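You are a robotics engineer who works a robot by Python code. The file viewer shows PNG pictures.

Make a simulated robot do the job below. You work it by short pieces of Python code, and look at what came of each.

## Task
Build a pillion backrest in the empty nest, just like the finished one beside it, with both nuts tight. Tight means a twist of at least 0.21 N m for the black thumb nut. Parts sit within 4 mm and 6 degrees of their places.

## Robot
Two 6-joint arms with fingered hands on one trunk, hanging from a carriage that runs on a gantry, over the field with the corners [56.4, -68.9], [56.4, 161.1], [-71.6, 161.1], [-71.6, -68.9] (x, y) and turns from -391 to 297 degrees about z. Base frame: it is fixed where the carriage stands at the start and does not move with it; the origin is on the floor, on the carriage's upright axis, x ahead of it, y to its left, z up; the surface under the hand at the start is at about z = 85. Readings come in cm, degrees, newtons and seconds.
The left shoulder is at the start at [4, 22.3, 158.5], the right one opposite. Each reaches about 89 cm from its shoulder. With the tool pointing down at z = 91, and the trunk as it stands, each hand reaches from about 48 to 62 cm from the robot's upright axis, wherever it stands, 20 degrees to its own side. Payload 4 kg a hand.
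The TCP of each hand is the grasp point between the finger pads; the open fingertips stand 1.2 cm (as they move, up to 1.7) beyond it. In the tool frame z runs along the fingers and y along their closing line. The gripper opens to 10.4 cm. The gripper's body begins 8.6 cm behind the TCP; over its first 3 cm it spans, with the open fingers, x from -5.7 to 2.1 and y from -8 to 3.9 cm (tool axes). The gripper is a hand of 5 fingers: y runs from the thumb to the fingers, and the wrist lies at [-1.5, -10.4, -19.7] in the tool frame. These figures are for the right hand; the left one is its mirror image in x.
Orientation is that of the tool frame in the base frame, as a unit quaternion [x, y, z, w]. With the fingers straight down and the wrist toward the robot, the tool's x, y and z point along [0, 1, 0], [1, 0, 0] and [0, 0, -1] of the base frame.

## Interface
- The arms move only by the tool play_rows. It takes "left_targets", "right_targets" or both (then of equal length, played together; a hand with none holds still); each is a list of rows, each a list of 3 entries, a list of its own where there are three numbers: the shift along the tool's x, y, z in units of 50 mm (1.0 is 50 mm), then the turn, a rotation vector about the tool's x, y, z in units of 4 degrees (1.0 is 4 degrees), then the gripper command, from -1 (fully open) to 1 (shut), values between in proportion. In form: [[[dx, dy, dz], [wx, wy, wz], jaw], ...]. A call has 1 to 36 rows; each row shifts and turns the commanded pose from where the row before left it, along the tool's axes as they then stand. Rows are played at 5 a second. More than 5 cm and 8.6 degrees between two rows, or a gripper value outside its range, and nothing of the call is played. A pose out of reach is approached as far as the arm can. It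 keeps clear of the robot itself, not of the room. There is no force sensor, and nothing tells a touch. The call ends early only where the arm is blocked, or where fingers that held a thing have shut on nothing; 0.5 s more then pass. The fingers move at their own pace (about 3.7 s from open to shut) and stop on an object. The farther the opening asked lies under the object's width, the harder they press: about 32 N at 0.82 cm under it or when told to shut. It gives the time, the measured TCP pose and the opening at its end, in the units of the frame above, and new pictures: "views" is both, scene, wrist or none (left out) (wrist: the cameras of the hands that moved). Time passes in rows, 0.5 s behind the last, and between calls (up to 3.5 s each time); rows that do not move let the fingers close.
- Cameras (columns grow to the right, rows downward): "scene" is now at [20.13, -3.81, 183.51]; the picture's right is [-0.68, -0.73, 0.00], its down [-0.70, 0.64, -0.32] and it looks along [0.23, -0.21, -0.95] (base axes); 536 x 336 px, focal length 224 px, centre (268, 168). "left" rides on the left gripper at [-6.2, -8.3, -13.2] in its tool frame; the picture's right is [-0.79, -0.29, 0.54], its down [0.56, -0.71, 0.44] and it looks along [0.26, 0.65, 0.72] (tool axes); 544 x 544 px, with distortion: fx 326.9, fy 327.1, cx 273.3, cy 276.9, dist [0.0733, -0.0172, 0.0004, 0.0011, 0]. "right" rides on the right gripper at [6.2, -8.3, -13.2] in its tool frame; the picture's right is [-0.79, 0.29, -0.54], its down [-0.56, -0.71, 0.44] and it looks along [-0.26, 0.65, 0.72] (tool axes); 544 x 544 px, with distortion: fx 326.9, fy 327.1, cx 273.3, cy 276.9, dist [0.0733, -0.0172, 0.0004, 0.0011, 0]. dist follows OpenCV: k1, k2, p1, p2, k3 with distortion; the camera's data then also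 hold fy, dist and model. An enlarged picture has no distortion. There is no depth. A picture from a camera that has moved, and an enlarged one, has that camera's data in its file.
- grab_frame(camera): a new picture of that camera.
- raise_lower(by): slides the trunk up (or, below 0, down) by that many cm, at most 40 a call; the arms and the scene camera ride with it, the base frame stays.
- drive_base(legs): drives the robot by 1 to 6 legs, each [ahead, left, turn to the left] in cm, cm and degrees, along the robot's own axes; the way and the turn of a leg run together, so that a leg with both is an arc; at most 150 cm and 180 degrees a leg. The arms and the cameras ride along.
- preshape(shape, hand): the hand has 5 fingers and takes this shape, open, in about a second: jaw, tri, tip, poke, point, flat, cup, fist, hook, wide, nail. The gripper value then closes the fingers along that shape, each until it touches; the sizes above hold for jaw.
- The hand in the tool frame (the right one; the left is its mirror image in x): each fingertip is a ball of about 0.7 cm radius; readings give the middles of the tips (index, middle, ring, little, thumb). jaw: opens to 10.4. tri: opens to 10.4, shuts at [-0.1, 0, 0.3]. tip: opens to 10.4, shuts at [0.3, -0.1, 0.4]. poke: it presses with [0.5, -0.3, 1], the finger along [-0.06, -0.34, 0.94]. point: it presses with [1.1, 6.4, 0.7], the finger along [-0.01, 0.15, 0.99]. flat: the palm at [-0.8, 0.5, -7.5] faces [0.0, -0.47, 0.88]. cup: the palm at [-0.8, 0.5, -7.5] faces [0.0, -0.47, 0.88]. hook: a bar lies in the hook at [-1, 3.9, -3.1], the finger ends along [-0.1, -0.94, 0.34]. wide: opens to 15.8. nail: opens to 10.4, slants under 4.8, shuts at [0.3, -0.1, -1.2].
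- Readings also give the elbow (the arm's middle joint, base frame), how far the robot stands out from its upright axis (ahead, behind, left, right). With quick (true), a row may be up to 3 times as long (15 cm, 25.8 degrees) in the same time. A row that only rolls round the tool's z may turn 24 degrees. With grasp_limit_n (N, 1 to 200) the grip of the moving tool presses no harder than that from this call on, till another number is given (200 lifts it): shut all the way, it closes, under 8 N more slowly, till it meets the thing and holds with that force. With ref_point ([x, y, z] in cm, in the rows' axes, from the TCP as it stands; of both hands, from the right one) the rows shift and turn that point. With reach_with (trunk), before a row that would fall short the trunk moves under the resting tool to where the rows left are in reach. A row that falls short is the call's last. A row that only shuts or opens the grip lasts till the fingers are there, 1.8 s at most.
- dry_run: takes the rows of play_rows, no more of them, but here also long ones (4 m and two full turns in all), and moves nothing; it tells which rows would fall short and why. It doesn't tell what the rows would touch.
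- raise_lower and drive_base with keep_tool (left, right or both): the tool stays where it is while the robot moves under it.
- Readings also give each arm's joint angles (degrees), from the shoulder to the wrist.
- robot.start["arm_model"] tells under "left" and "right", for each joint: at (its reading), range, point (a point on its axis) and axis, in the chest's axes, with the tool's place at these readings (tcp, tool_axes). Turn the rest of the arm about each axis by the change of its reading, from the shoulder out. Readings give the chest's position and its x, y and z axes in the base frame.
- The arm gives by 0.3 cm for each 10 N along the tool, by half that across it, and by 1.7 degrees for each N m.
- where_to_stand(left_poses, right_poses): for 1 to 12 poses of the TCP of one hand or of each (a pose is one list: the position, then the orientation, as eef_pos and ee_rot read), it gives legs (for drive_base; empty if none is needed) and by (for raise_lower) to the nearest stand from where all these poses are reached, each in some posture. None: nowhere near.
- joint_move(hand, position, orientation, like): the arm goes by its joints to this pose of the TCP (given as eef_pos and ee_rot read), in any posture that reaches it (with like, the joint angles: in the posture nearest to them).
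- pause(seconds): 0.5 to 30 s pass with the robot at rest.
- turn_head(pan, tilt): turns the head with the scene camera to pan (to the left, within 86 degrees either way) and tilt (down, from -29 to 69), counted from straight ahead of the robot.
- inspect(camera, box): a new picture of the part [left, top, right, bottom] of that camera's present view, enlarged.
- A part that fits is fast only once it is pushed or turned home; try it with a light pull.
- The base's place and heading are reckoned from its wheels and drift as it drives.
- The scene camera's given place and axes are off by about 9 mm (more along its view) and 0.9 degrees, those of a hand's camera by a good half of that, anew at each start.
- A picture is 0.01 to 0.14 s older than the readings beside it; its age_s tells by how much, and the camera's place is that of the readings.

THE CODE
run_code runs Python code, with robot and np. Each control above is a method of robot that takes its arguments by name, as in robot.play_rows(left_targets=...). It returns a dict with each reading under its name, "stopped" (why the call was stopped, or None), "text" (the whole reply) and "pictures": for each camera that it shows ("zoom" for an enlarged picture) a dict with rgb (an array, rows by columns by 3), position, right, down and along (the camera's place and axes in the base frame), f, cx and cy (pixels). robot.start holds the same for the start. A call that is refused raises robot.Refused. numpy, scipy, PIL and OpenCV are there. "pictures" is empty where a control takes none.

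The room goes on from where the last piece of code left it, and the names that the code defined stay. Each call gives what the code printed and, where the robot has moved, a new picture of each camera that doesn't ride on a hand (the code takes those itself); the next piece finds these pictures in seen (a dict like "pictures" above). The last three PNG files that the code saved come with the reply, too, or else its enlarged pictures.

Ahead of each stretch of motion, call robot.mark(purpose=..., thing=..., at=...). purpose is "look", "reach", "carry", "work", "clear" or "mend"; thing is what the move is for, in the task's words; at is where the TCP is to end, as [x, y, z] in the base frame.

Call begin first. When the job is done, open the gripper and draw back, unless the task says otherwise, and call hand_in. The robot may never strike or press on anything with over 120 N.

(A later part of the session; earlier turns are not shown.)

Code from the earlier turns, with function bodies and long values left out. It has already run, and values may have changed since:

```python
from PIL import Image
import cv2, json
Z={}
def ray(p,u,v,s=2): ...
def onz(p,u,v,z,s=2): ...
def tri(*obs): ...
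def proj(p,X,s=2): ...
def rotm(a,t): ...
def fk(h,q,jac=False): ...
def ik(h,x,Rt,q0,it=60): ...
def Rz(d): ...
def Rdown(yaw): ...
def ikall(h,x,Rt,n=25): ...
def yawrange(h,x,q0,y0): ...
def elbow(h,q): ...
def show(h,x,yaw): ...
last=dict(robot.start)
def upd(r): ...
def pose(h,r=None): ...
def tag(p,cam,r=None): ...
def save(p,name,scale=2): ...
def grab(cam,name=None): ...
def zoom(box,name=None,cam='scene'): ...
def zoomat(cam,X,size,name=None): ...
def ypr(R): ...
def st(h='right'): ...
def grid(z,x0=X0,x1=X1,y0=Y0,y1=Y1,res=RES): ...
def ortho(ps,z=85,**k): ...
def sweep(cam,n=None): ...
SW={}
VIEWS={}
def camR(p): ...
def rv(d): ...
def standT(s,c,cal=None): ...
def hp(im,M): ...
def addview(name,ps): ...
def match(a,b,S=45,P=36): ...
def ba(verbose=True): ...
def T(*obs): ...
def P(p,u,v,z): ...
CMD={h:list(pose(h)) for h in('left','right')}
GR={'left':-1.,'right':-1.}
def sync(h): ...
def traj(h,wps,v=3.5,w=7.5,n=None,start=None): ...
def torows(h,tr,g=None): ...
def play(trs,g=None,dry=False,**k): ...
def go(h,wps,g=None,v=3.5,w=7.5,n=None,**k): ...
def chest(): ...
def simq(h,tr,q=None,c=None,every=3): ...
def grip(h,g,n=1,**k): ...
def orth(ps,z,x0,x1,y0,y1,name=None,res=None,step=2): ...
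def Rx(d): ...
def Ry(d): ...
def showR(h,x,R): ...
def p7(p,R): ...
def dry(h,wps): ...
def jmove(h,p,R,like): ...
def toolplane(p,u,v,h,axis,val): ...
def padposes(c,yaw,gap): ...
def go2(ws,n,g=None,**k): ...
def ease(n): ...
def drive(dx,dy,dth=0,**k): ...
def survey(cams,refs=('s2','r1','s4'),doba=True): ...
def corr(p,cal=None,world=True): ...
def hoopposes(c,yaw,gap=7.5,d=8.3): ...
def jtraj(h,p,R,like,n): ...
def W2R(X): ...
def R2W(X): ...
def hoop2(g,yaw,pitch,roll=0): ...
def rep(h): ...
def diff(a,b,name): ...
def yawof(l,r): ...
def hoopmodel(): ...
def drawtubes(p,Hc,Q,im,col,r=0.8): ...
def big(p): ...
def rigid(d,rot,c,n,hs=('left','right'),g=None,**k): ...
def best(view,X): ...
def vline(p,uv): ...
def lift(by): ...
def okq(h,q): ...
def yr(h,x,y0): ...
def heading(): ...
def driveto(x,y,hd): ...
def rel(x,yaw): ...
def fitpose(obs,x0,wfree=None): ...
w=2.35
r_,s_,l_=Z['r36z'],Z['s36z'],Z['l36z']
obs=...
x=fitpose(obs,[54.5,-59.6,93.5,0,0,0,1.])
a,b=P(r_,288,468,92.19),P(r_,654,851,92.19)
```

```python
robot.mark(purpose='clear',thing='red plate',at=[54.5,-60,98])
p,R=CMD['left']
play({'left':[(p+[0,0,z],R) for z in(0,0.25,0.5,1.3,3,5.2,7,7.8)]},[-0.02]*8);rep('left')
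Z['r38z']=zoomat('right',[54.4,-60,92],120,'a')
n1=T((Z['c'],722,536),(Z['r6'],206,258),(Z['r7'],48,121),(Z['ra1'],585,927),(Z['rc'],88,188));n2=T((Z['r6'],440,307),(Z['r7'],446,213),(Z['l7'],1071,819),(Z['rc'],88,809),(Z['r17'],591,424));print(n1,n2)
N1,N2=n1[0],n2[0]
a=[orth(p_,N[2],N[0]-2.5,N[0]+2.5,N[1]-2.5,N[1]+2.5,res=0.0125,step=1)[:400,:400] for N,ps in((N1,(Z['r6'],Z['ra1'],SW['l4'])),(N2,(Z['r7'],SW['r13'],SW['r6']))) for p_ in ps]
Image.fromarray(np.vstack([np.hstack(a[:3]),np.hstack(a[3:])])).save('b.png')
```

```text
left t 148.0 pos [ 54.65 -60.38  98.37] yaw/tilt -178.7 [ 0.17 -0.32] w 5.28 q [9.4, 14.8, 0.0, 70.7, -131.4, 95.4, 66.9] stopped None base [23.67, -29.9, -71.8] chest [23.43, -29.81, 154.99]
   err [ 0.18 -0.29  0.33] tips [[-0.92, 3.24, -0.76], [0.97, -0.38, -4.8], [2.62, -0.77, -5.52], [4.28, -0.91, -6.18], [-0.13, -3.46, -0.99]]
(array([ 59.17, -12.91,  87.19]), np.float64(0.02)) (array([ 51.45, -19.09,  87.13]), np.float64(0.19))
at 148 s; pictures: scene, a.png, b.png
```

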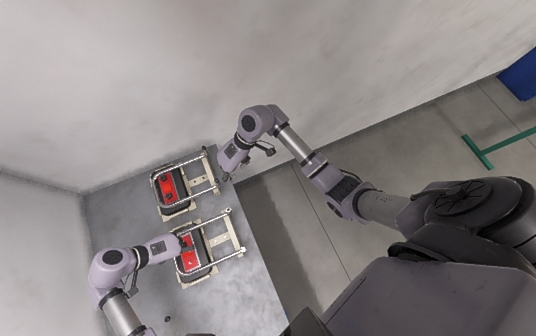

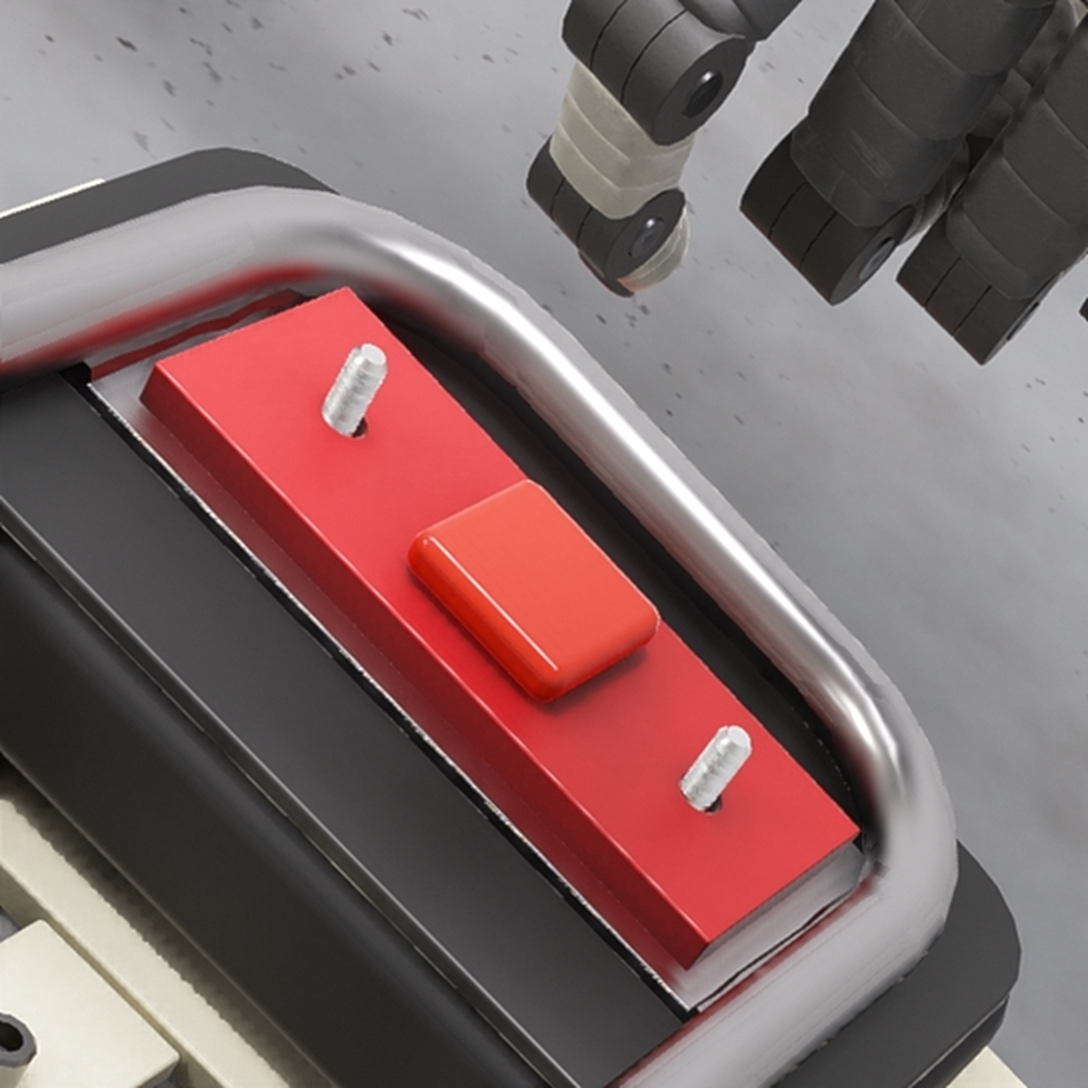

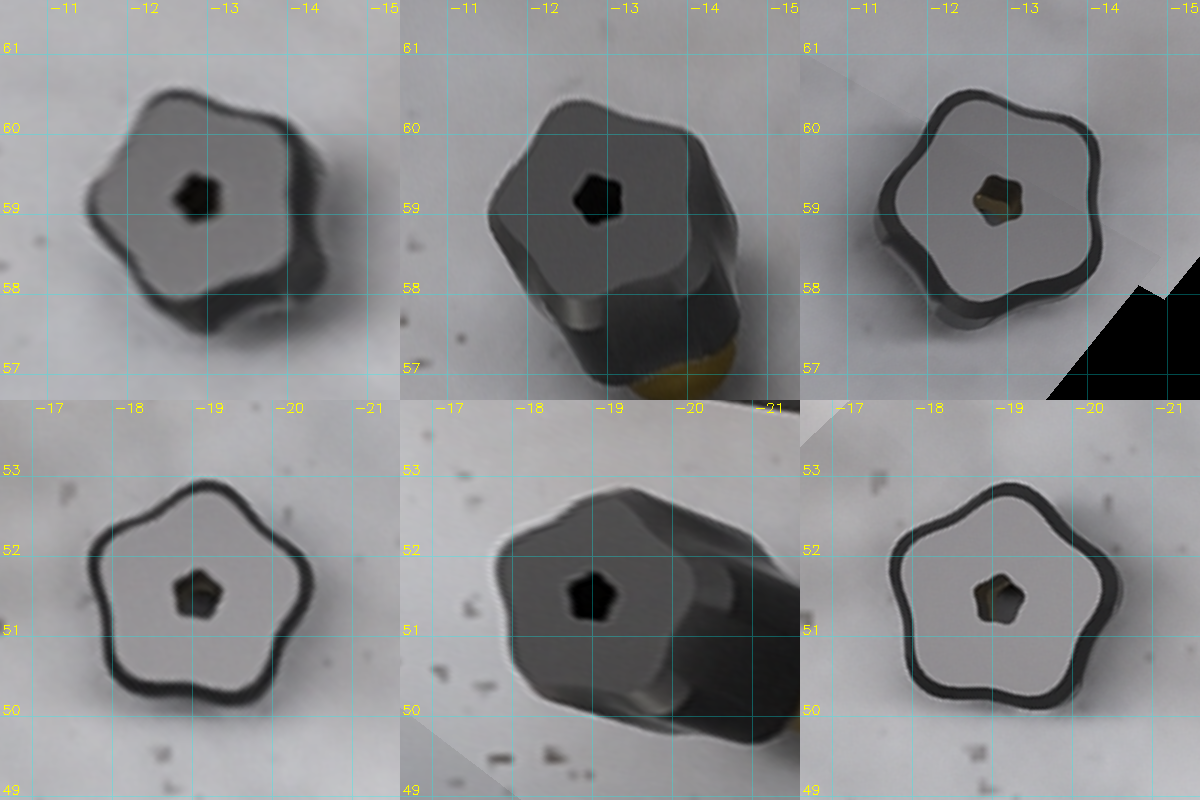

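```python
N1=np.array([59.17,-12.9,87.2]);N2=np.array([51.48,-19.07,87.2])
robot.mark(purpose='reach',thing='black thumb nut',at=[59.2,-12.9,86.9])
upd(robot.preshape(shape='tri',hand='left'));GR['left']=-1.
drive(0,0,69);sync('left')
Rn=Rdown(-51);pn=W2R(N1)-Rn@[0.08,0,0]
go('left',[([pn[0],pn[1],90.0],Rn)],g=0.15,grasp_limit_n=10);rep('left')
survey(['scene','left'],refs=('s2','s12','s16'));Z['l39']=grab('left','a');Z['l39z']=zoomat('left',[N1[0],N1[1],88.3],170,'b')
```

```text
left t 155.2 pos [ 59.23 -12.94  90.09] yaw/tilt -50.99 [-0.11 -0.04] w 4.48 q [-10.5, 11.8, 0.0, 76.4, -127.8, 49.1, 105.1] stopped None base [23.91, -30.12, -1.4] chest [23.43, -29.81, 154.99]
   err [0.01 0.09 0.09] tips [[-0.83, 2.95, 0.39], [1.04, 2.91, 0.42], [2.65, -0.67, -5.51], [4.28, -0.91, -6.18], [0.0, -3.02, 0.31]]
s18 [521, 617, 838]
l18 [284, 236, 200, 212]
rms 0.01 zt 84.99 0.03
scene [ 0.74  0.67 -0.01  0.74 -0.48  0.02] sd [0.03 0.03 0.08 0.02 0.03 0.04]
left [-0.15  0.33 -0.   -0.44  0.5   0.13] sd [0.03 0.02 0.04 0.03 0.03 0.03]
right [-0.27 -0.08 -0.77 -0.03  0.37 -0.05] sd [0.03 0.02 0.04 0.03 0.03 0.03]
stand 7 [-0.    0.07 -0.06] [0.06 0.06 0.07]
stand 8 [-0.1   0.03  0.06] [0.06 0.06 0.06]
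stand 9 [-0.03  0.05 -0.04] [0.06 0.06 0.07]
view l17 [ 0.02 -0.05  0.01  0.01  0.05 -0.08]
view r17 [ 0.02 -0.05  0.07 -0.02  0.11  0.01]
view s18 [-0.02  0.02  0.02  0.02 -0.02 -0.02]
view l18 [-0.01 -0.04 -0.03 -0.01  0.01  0.04]
at 155 s; pictures: scene, a.png, b.png
```

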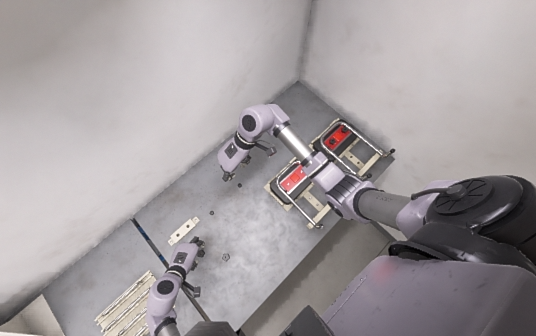

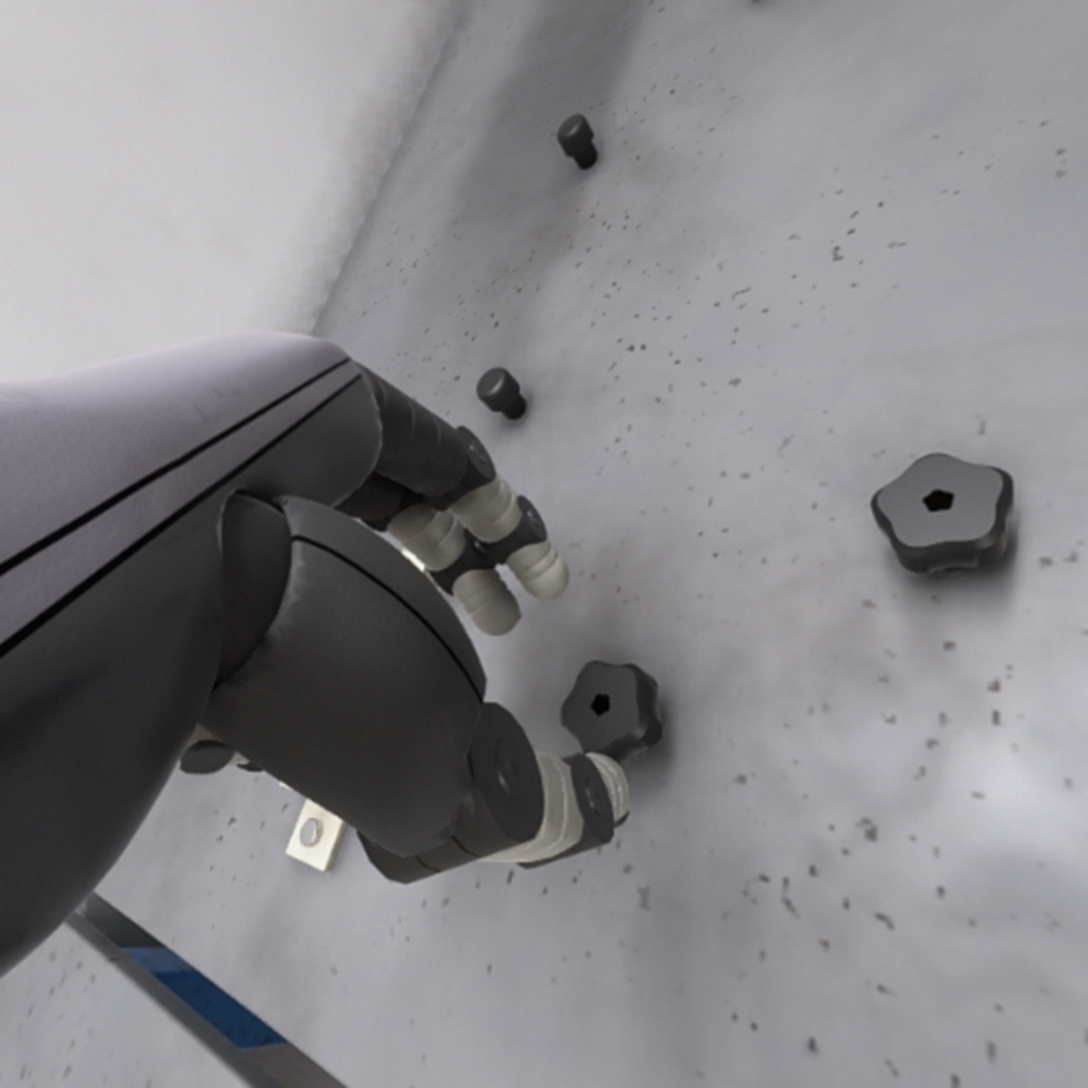

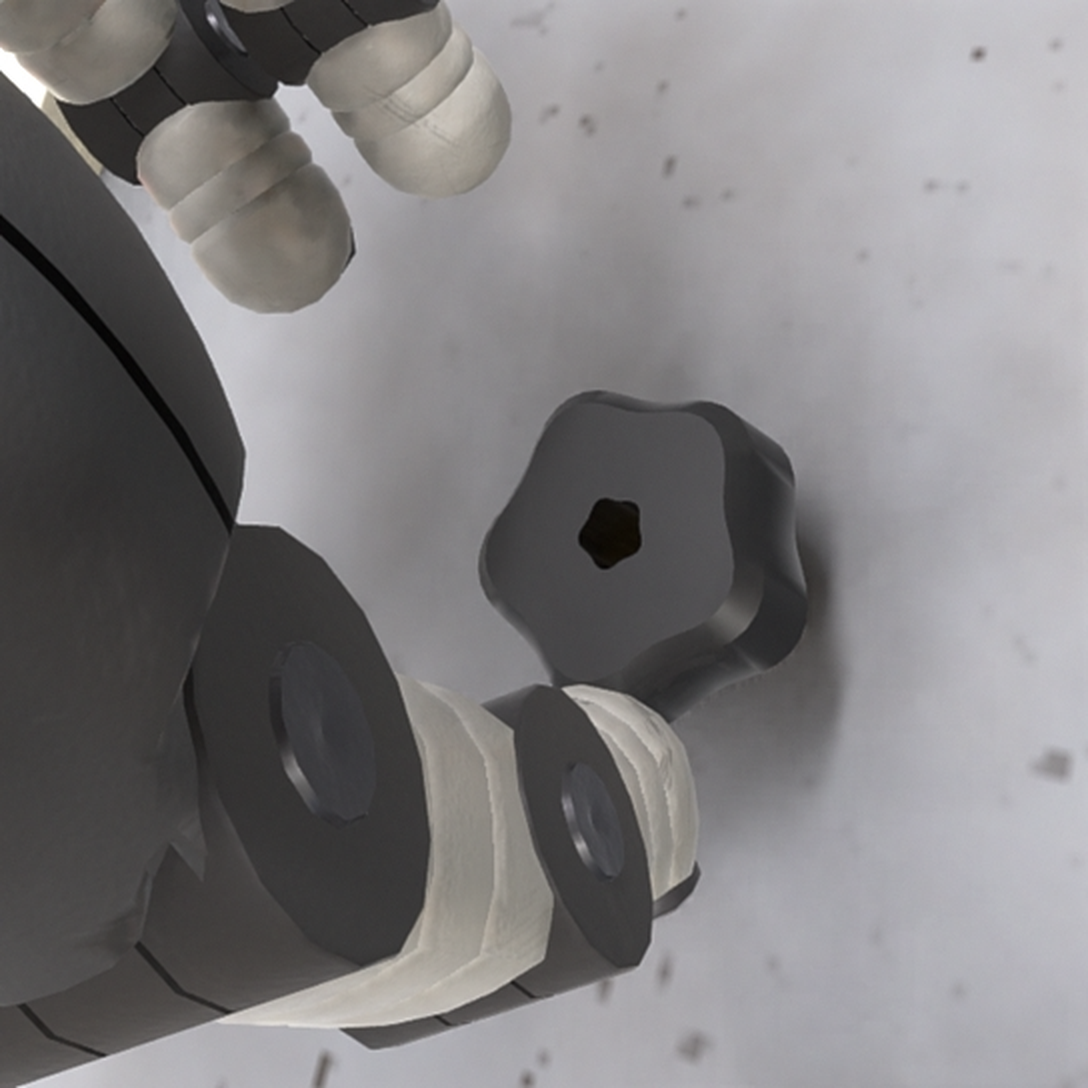

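```python
p,R=pose('left');X=onz(corr(Z['l39z'],world=False),610,533,87.2);t=R.T@(X-p);print(t)
d=R@(t-[0.08,0,0]);d[2]=86.93-p[2]
rigid(d,[0,0,0],p,4,hs=['left'],g=[0.15,0.15,0.15,0.2]);rep('left')
grip('left',1,2,grasp_limit_n=9);rep('left')
Z['l40z']=zoom([190,240,350,400],'a','left')
```

```text
[-0.01 -0.06  2.89]
left t 156.5 pos [ 59.09 -12.86  86.98] yaw/tilt -50.99 [-0.11 -0.04] w 4.05 q [-8.3, 10.2, 0.0, 67.7, -124.5, 45.2, 97.9] stopped None base [23.91, -30.12, -1.4] chest [23.42, -29.81, 154.99]
   err [-0.03  0.18  0.14] tips [[-0.86, 2.69, 0.36], [1.0, 2.83, 0.33], [2.65, -0.68, -5.54], [4.21, -0.99, -6.22], [0.02, -2.64, 0.24]]
left t 158.4 pos [ 59.08 -12.84  87.  ] yaw/tilt -50.99 [-0.11 -0.04] w 2.14 q [-8.3, 10.2, 0.0, 67.7, -124.6, 45.2, 98.0] stopped None base [23.91, -30.12, -1.4] chest [23.43, -29.81, 154.99]
   err [-0.04  0.2   0.16] tips [[-0.67, 1.76, 0.42], [0.96, 1.78, 0.44], [2.59, -0.71, -6.07], [4.22, -0.88, -6.63], [-0.06, -1.93, 0.33]]
at 158 s; pictures: scene, a.png
```

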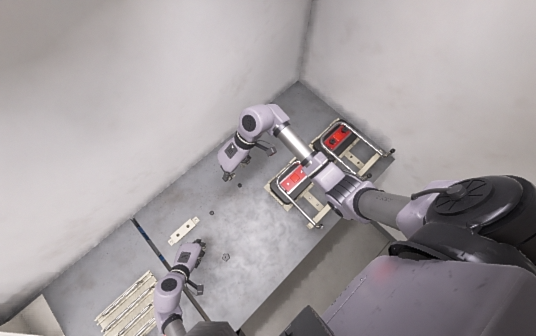

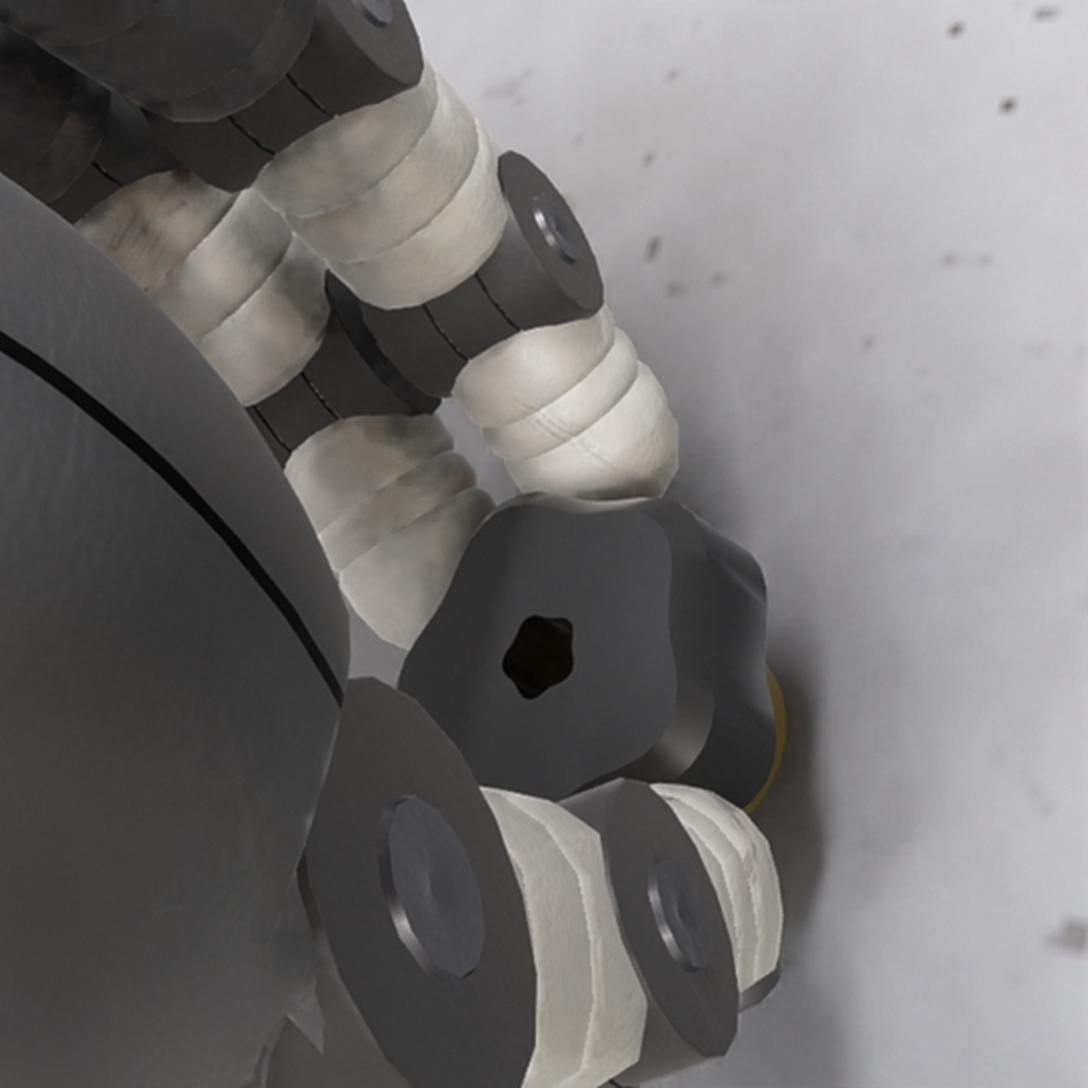

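```python
robot.mark(purpose='carry',thing='black thumb nut',at=[54.45,-63.9,94.2])
p,R=CMD['left']
tr=[(p+[0,0,0.5],R),(p+[0,0,1.5],R)];tr+=traj('left',[(p+[0,0.5,5],R),rel([38.7,25.1,-58.3],-14)],start=tr[-1],v=2.2,w=6)
simq('left',tr,every=4);r=play({'left':tr},dry=True)
if r['text'].startswith('every row'):
    play({'left':tr});rep('left')
    Z['l41z']=zoom([190,240,350,400],None,'left');diff(Z['l40z'],Z['l41z'],'a')
    if not last['stopped'] and last['left_width']>1.7:
        drive(0,0,-80.7-heading());rep('left');print(heading())
        survey(['scene','left','right'],refs=('s2','s14','s17'))
        Z['r42z']=zoomat('right',[54.4,-64,94.5],90,'b');Z['l42z']=zoom([220,260,400,440],'c','left')
```

```text
0 [ 59.12 -13.04  87.34] [  -9.   10.    0.   69. -125.   46.   99.] 0
4 [ 59.13 -12.36  92.32] [ -12.   13.    0.   83. -130.   51.  112.] 0
8 [60.81 -8.79 96.01] [ -15.   19.    0.   94. -141.   46.  145.] 0
11 [62.66 -5.54 96.69] [ -14.   22.    0.   95. -148.   44.  163.] 0
every row is in reach
left fingertips at the last pose, as now bent (base frame): [[64.2, -6.5, 96.4], [64.6, -4.9, 96.4], [62.7, -2.7, 102.9], [62.9, -1.1, 103.4], [60.8, -4.9, 96.5]]
left t 161.3 pos [62.7  -5.28 96.65] yaw/tilt -15.27 [-0.41 -0.03] w 2.04 q [-14.5, 22.5, 0.0, 94.8, -146.8, 44.0, 162.4] stopped None base [23.91, -30.12, -1.4] chest [23.43, -29.81, 154.99]
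   err [ 0.04  0.26 -0.04] tips [[-0.71, 1.78, 0.28], [1.02, 1.56, 0.37], [2.67, -0.42, -6.6], [4.29, -0.68, -7.11], [-0.06, -1.93, 0.33]]
left t 164.9 pos [ 54.55 -64.02  96.68] yaw/tilt -95.27 [-0.1   0.35] w 2.04 q [-14.6, 22.5, 0.0, 94.8, -147.0, 44.1, 162.3] stopped None base [23.27, -29.85, -80.8] chest [23.42, -29.81, 154.99]
   err [ 0.3   0.1  -0.01] tips [[-0.71, 1.78, 0.28], [1.02, 1.56, 0.37], [2.67, -0.42, -6.6], [4.29, -0.68, -7.11], [-0.06, -1.93, 0.33]]
-81.03124554670008
s19 [342, 359, 467]
l19 [110, 86, 53, 99]
r19 [327, 305, 232, 208, 59]
rms 0.01 zt 84.98 0.03
scene [ 0.74  0.65  0.03  0.73 -0.48  0.01] sd [0.03 0.03 0.08 0.02 0.03 0.04]
left [-0.14  0.33  0.02 -0.44  0.5   0.12] sd [0.03 0.02 0.04 0.03 0.03 0.03]
right [-0.27 -0.09 -0.74 -0.03  0.37 -0.07] sd [0.03 0.02 0.04 0.03 0.03 0.03]
stand 8 [-0.08  0.03  0.05] [0.06 0.06 0.06]
stand 9 [-0.02  0.06 -0.04] [0.06 0.06 0.07]
stand 10 [-0.03  0.06  0.04] [0.06 0.06 0.06]
view l18 [-0.02 -0.05 -0.03 -0.01  0.01  0.04]
view s19 [ 0.06 -0.07  0.03  0.03  0.    0.01]
view l19 [ 0.02 -0.    0.01  0.02  0.05  0.03]
view r19 [-0.01 -0.07  0.09 -0.05  0.07 -0.07]
at 165 s; pictures: scene, a.png, b.png, c.png
```

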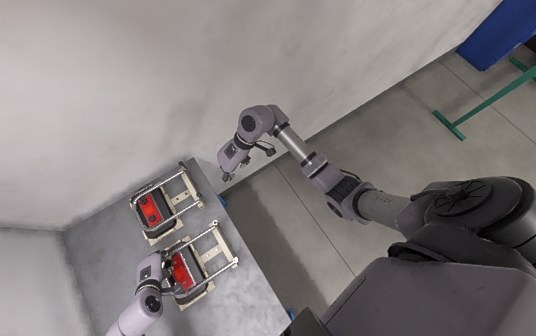

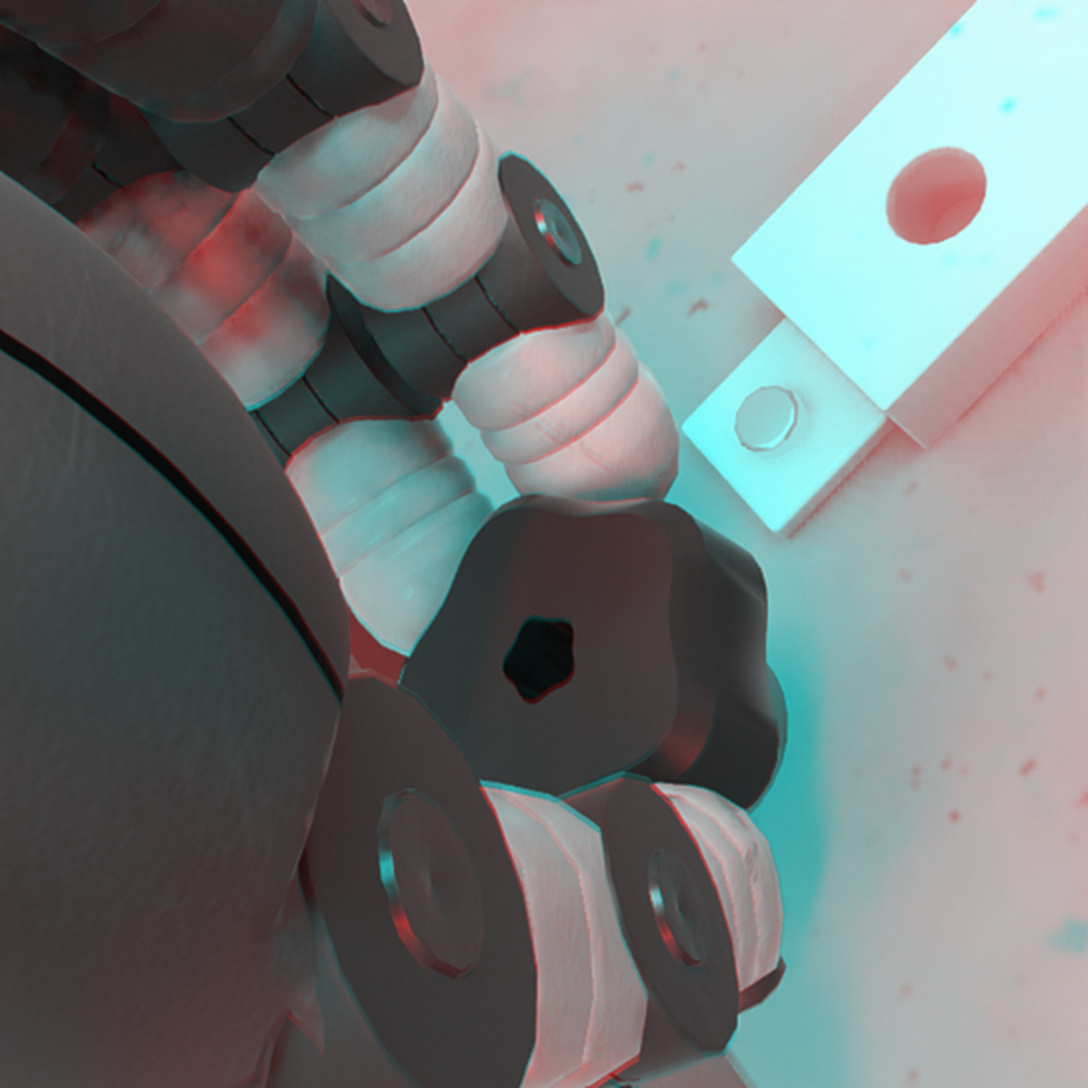

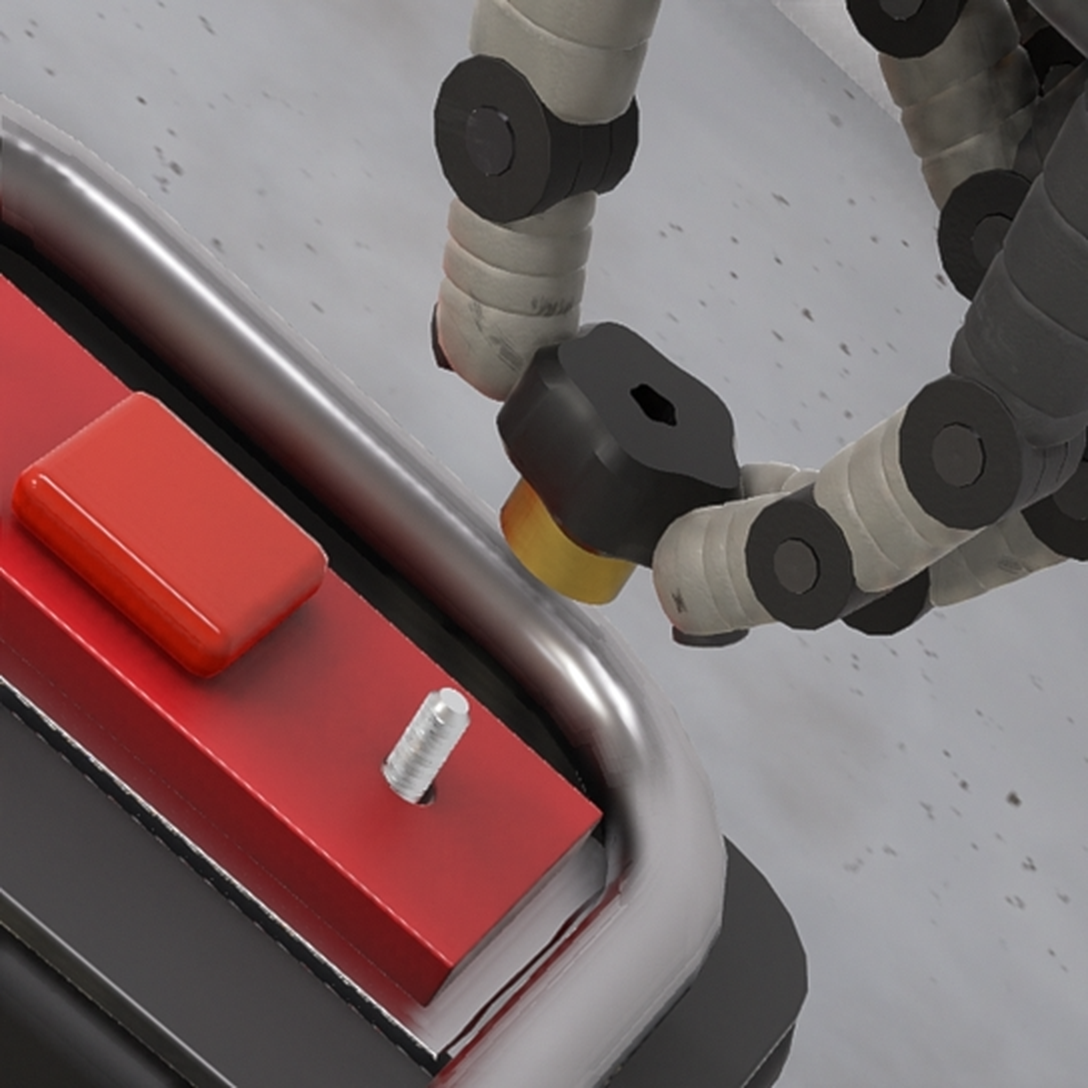

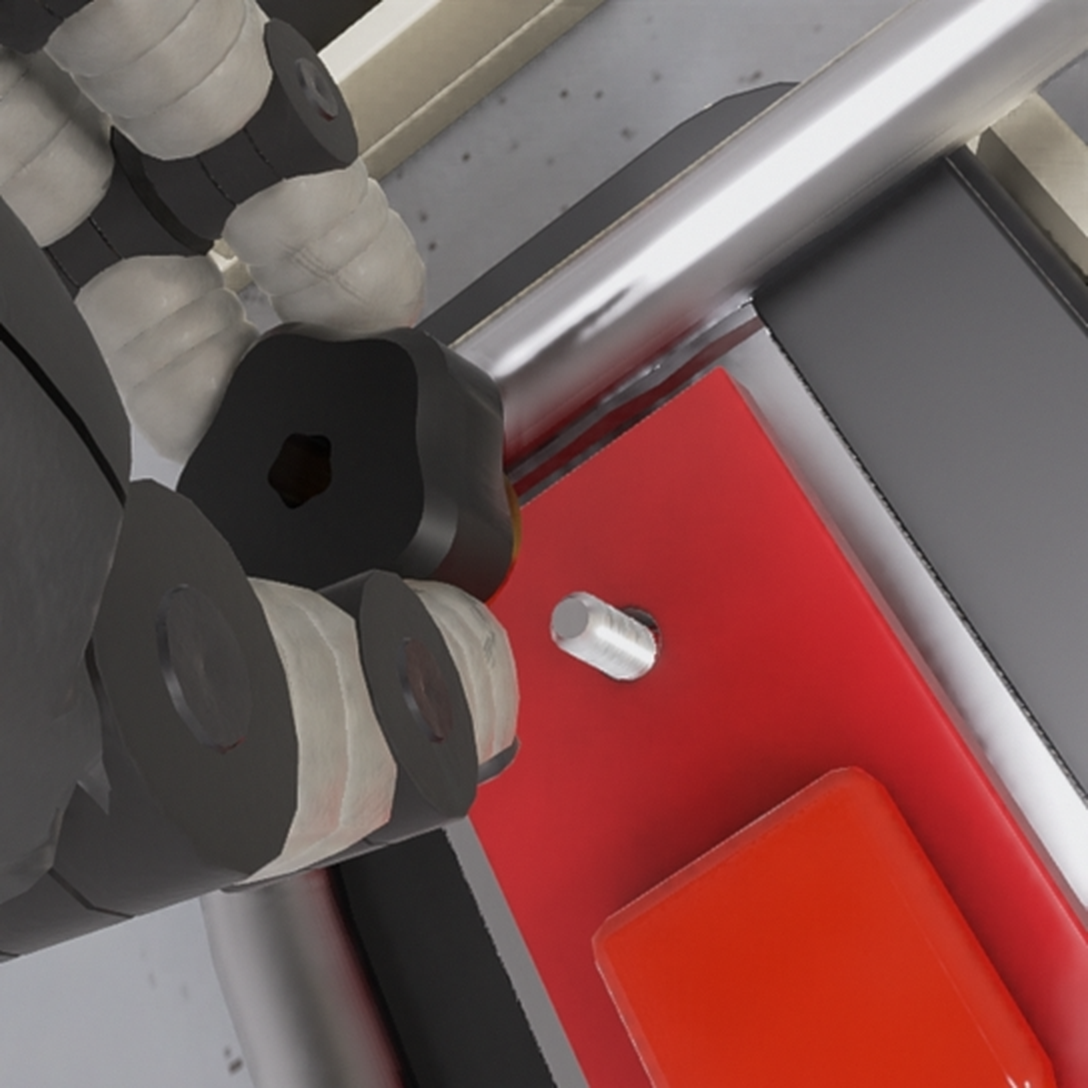

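```python
r_,l_=Z['r42z'],Z['l42z']
nt,e1=T((r_,653,404),(l_,301,469));sp,e2=T((r_,451,703),(l_,570,619));print(nt,e1,sp,e2)
print('collar',P(r_,557,557,nt[2]-2.2))
def circ(p,im,C,r,col,ax=None):
    a=np.linspace(0,2*np.pi,40);X=np.array(C)+r*np.c_[np.cos(a),np.sin(a),0*a];cv2.polylines(im,[(proj(corr(p),X)*16).astype(np.int32)],True,col,1,cv2.LINE_AA,4)
for p_,n in((r_,'a'),(l_,'b')):
    im=big(p_);circ(p_,im,nt,1.33,(0,255,0));circ(p_,im,nt-[0,0,2.2],0.9,(0,255,255));Image.fromarray(im[250:800,150:800]).resize((1300,1100),Image.LANCZOS).save(n+'.png')
p,R=pose('left');print(R.T@(W2R(nt)-p))
```

```text
[ 54.56 -63.99  96.94] 0.0 [ 54.53 -63.91  92.12] 0.01
collar [ 54.35 -64.04  94.74]
[ 0.02  0.05 -0.26]
at 165 s; pictures: a.png, b.png
```

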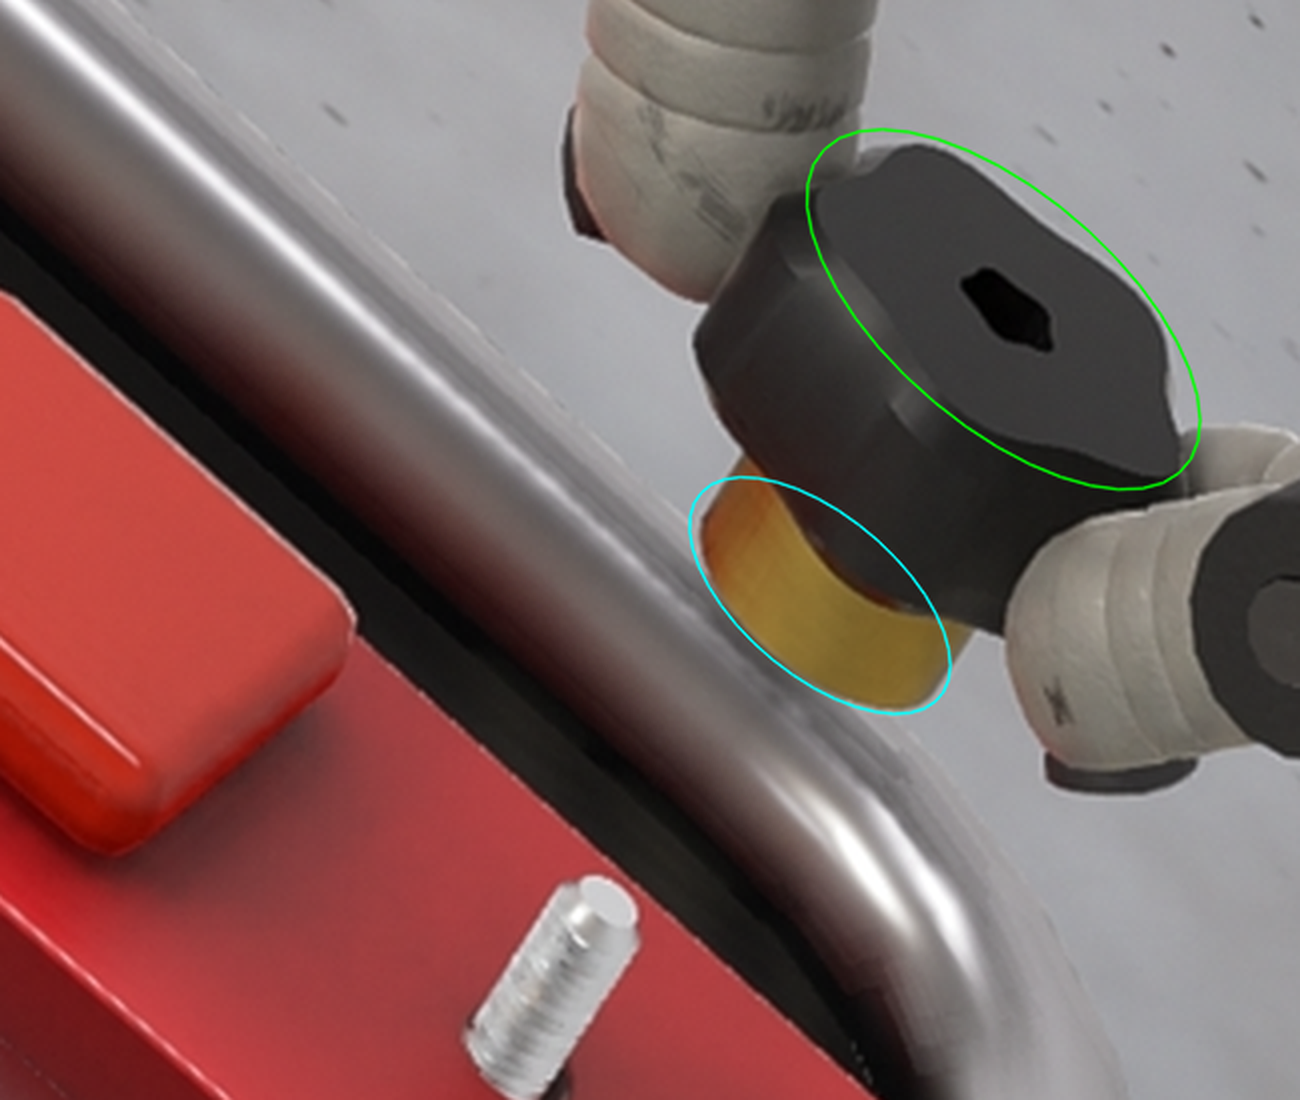

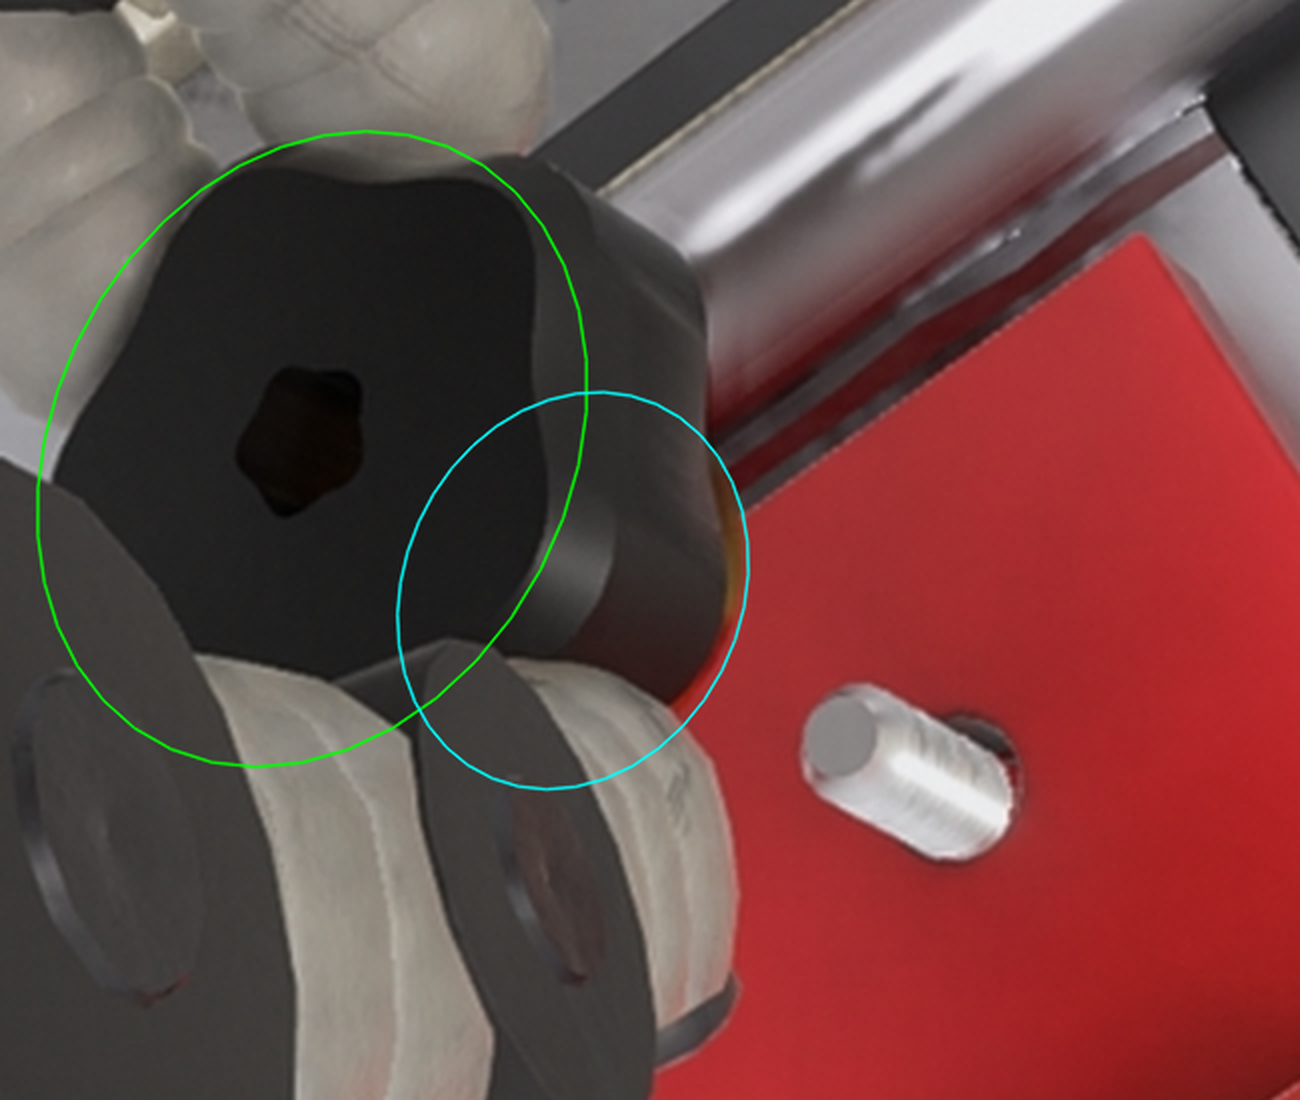

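```python
sync('left');p,R=CMD['left'];RV=[k for k in VIEWS if k[0]=='r'][-1]
play({'left':[(p+[-0.03*min(1,2*t),0.1*min(1,2*t),-3.0*t],Rdown(ypr(R)[0])) for t in(0.15,0.42,0.68,0.84,0.93,1)]});rep('left')
def rz(name=None,X=(54.4,-64,93.5),size=90):
    p=zoomat('right',X,size,name);p['view']=RV;return p
Z['r43z']=rz('a');Z['l43z']=zoom([220,260,400,440],None,'left');diff(Z['l42z'],Z['l43z'],'b')
```

```text
left t 167.1 pos [ 54.5  -63.99  93.73] yaw/tilt -95.16 [0. 0.] w 2.05 q [-13.6, 20.0, 0.0, 88.4, -146.0, 39.6, 157.2] stopped None base [23.27, -29.85, -80.8] chest [23.43, -29.81, 154.99]
   err [-0.02 -0.07  0.05] tips [[-0.76, 1.83, 0.43], [1.02, 1.56, 0.37], [2.67, -0.42, -6.6], [4.29, -0.68, -7.11], [-0.01, -1.85, 0.23]]
at 167 s; pictures: scene, a.png, b.png
```

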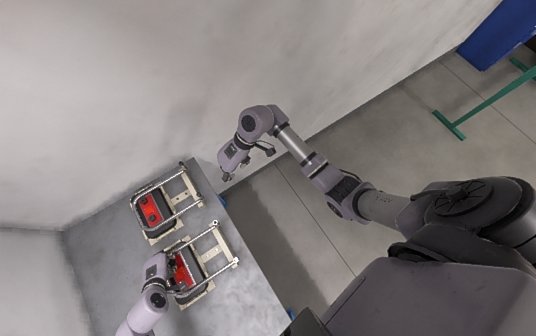

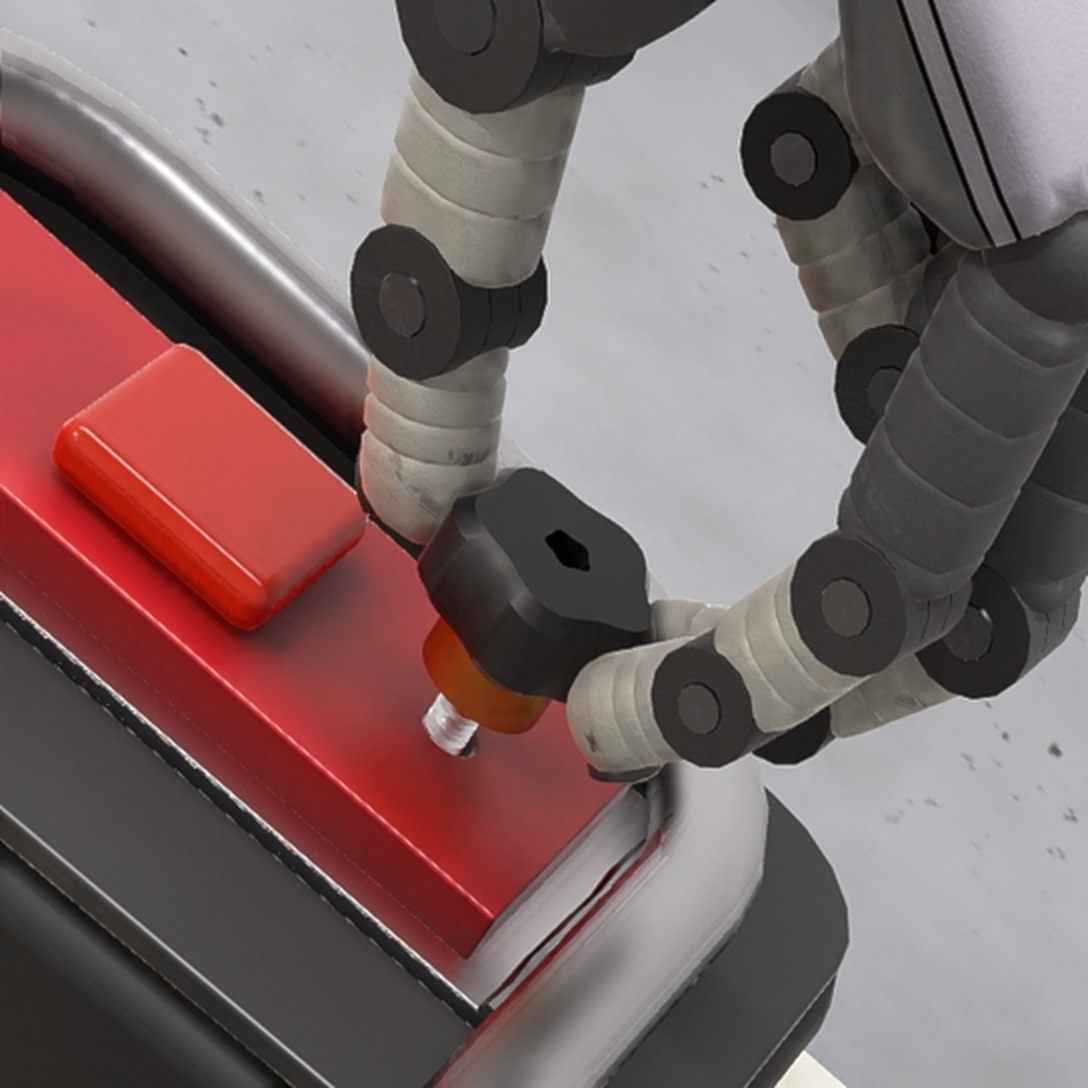

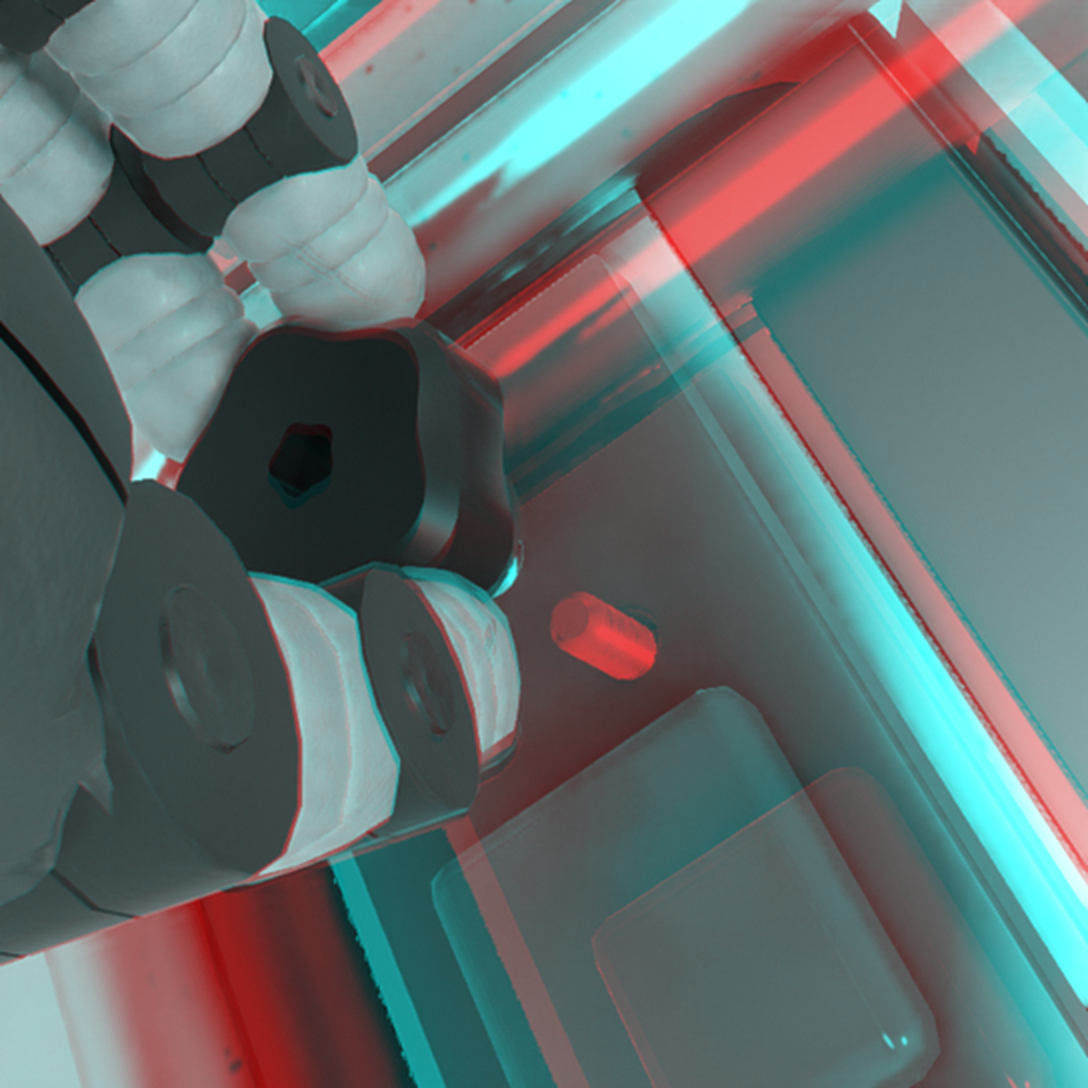

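```python
def holepx(p,guess,rad=45):
    g=cv2.GaussianBlur(cv2.cvtColor(big(p),cv2.COLOR_RGB2GRAY).astype(np.float32),(0,0),2);u,v=map(int,guess);w=g[v-rad:v+rad,u-rad:u+rad]
    th=(w.min()+np.median(w))/2;n,lab,stt,cen=cv2.connectedComponentsWithStats((w<th).astype(np.uint8));k=lab.flat[w.argmin()]
    return cen[k]+[u-rad,v-rad]
a=holepx(Z['r43z'],(566,550));b=holepx(Z['l43z'],(301,462),60);print(a,b,T((Z['r43z'],*a),(Z['l43z'],*b)))
robot.mark(purpose='work',thing='black thumb nut',at=[54.5,-63.9,92.9])
def twist(deg,dz,n,g=None,dxy=(0,0),dry=False,**k):
    p,R=CMD['left'];tr=[(p+[dxy[0]*t,dxy[1]*t,dz*min(1,0.4+t) if dz else 0],Rz(deg*t)@R) for t in ease(n)]
    if dry: simq('left',tr,every=5)
    return play({'left':tr},g,dry=dry,**k)
r=twist(-140,-0.25,18,dry=True)
if r['text'].startswith('every row'):
    twist(-140,-0.25,18);rep('left')
    Z['r44z']=rz('a');Z['l44z']=zoom([220,260,400,440],'b','left')
```

```text
[568.01 550.34] [303.63 456.11] (array([ 54.52, -64.01,  93.85]), np.float64(0.03))
0 [ 54.52 -63.92  93.57] [ -13.   20.    0.   87. -142.   40.  151.] 0
5 [ 54.52 -63.92  93.5 ] [  -4.   22.    0.   72. -117.   59.   97.] 0
10 [ 54.52 -63.92  93.43] [  10.   19.    0.   57. -126.   86.   60.] 0
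15 [ 54.52 -63.92  93.43] [  21.   14.    0.   48. -150.  104.   25.] 0
17 [ 54.52 -63.92  93.43] [  22.   12.    0.   48. -157.  106.   17.] 0
every row is in reach
left fingertips at the last pose, as now bent (base frame): [[54.1, -62.1, 93.0], [52.8, -63.2, 93.0], [52.5, -65.9, 100.0], [51.4, -67.0, 100.5], [55.5, -65.5, 93.1]]
left t 171.1 pos [ 54.39 -63.88  93.41] yaw/tilt 124.55 [ 0.18 -0.18] w 2.05 q [22.3, 12.2, 0.0, 47.7, -157.6, 106.5, 16.8] stopped None base [23.27, -29.85, -80.8] chest [23.43, -29.81, 154.99]
   err [-0.13  0.04 -0.02] tips [[-0.76, 1.83, 0.43], [1.02, 1.56, 0.37], [2.67, -0.42, -6.6], [4.29, -0.68, -7.11], [-0.01, -1.85, 0.23]]
at 171 s; pictures: scene, a.png, b.png
```

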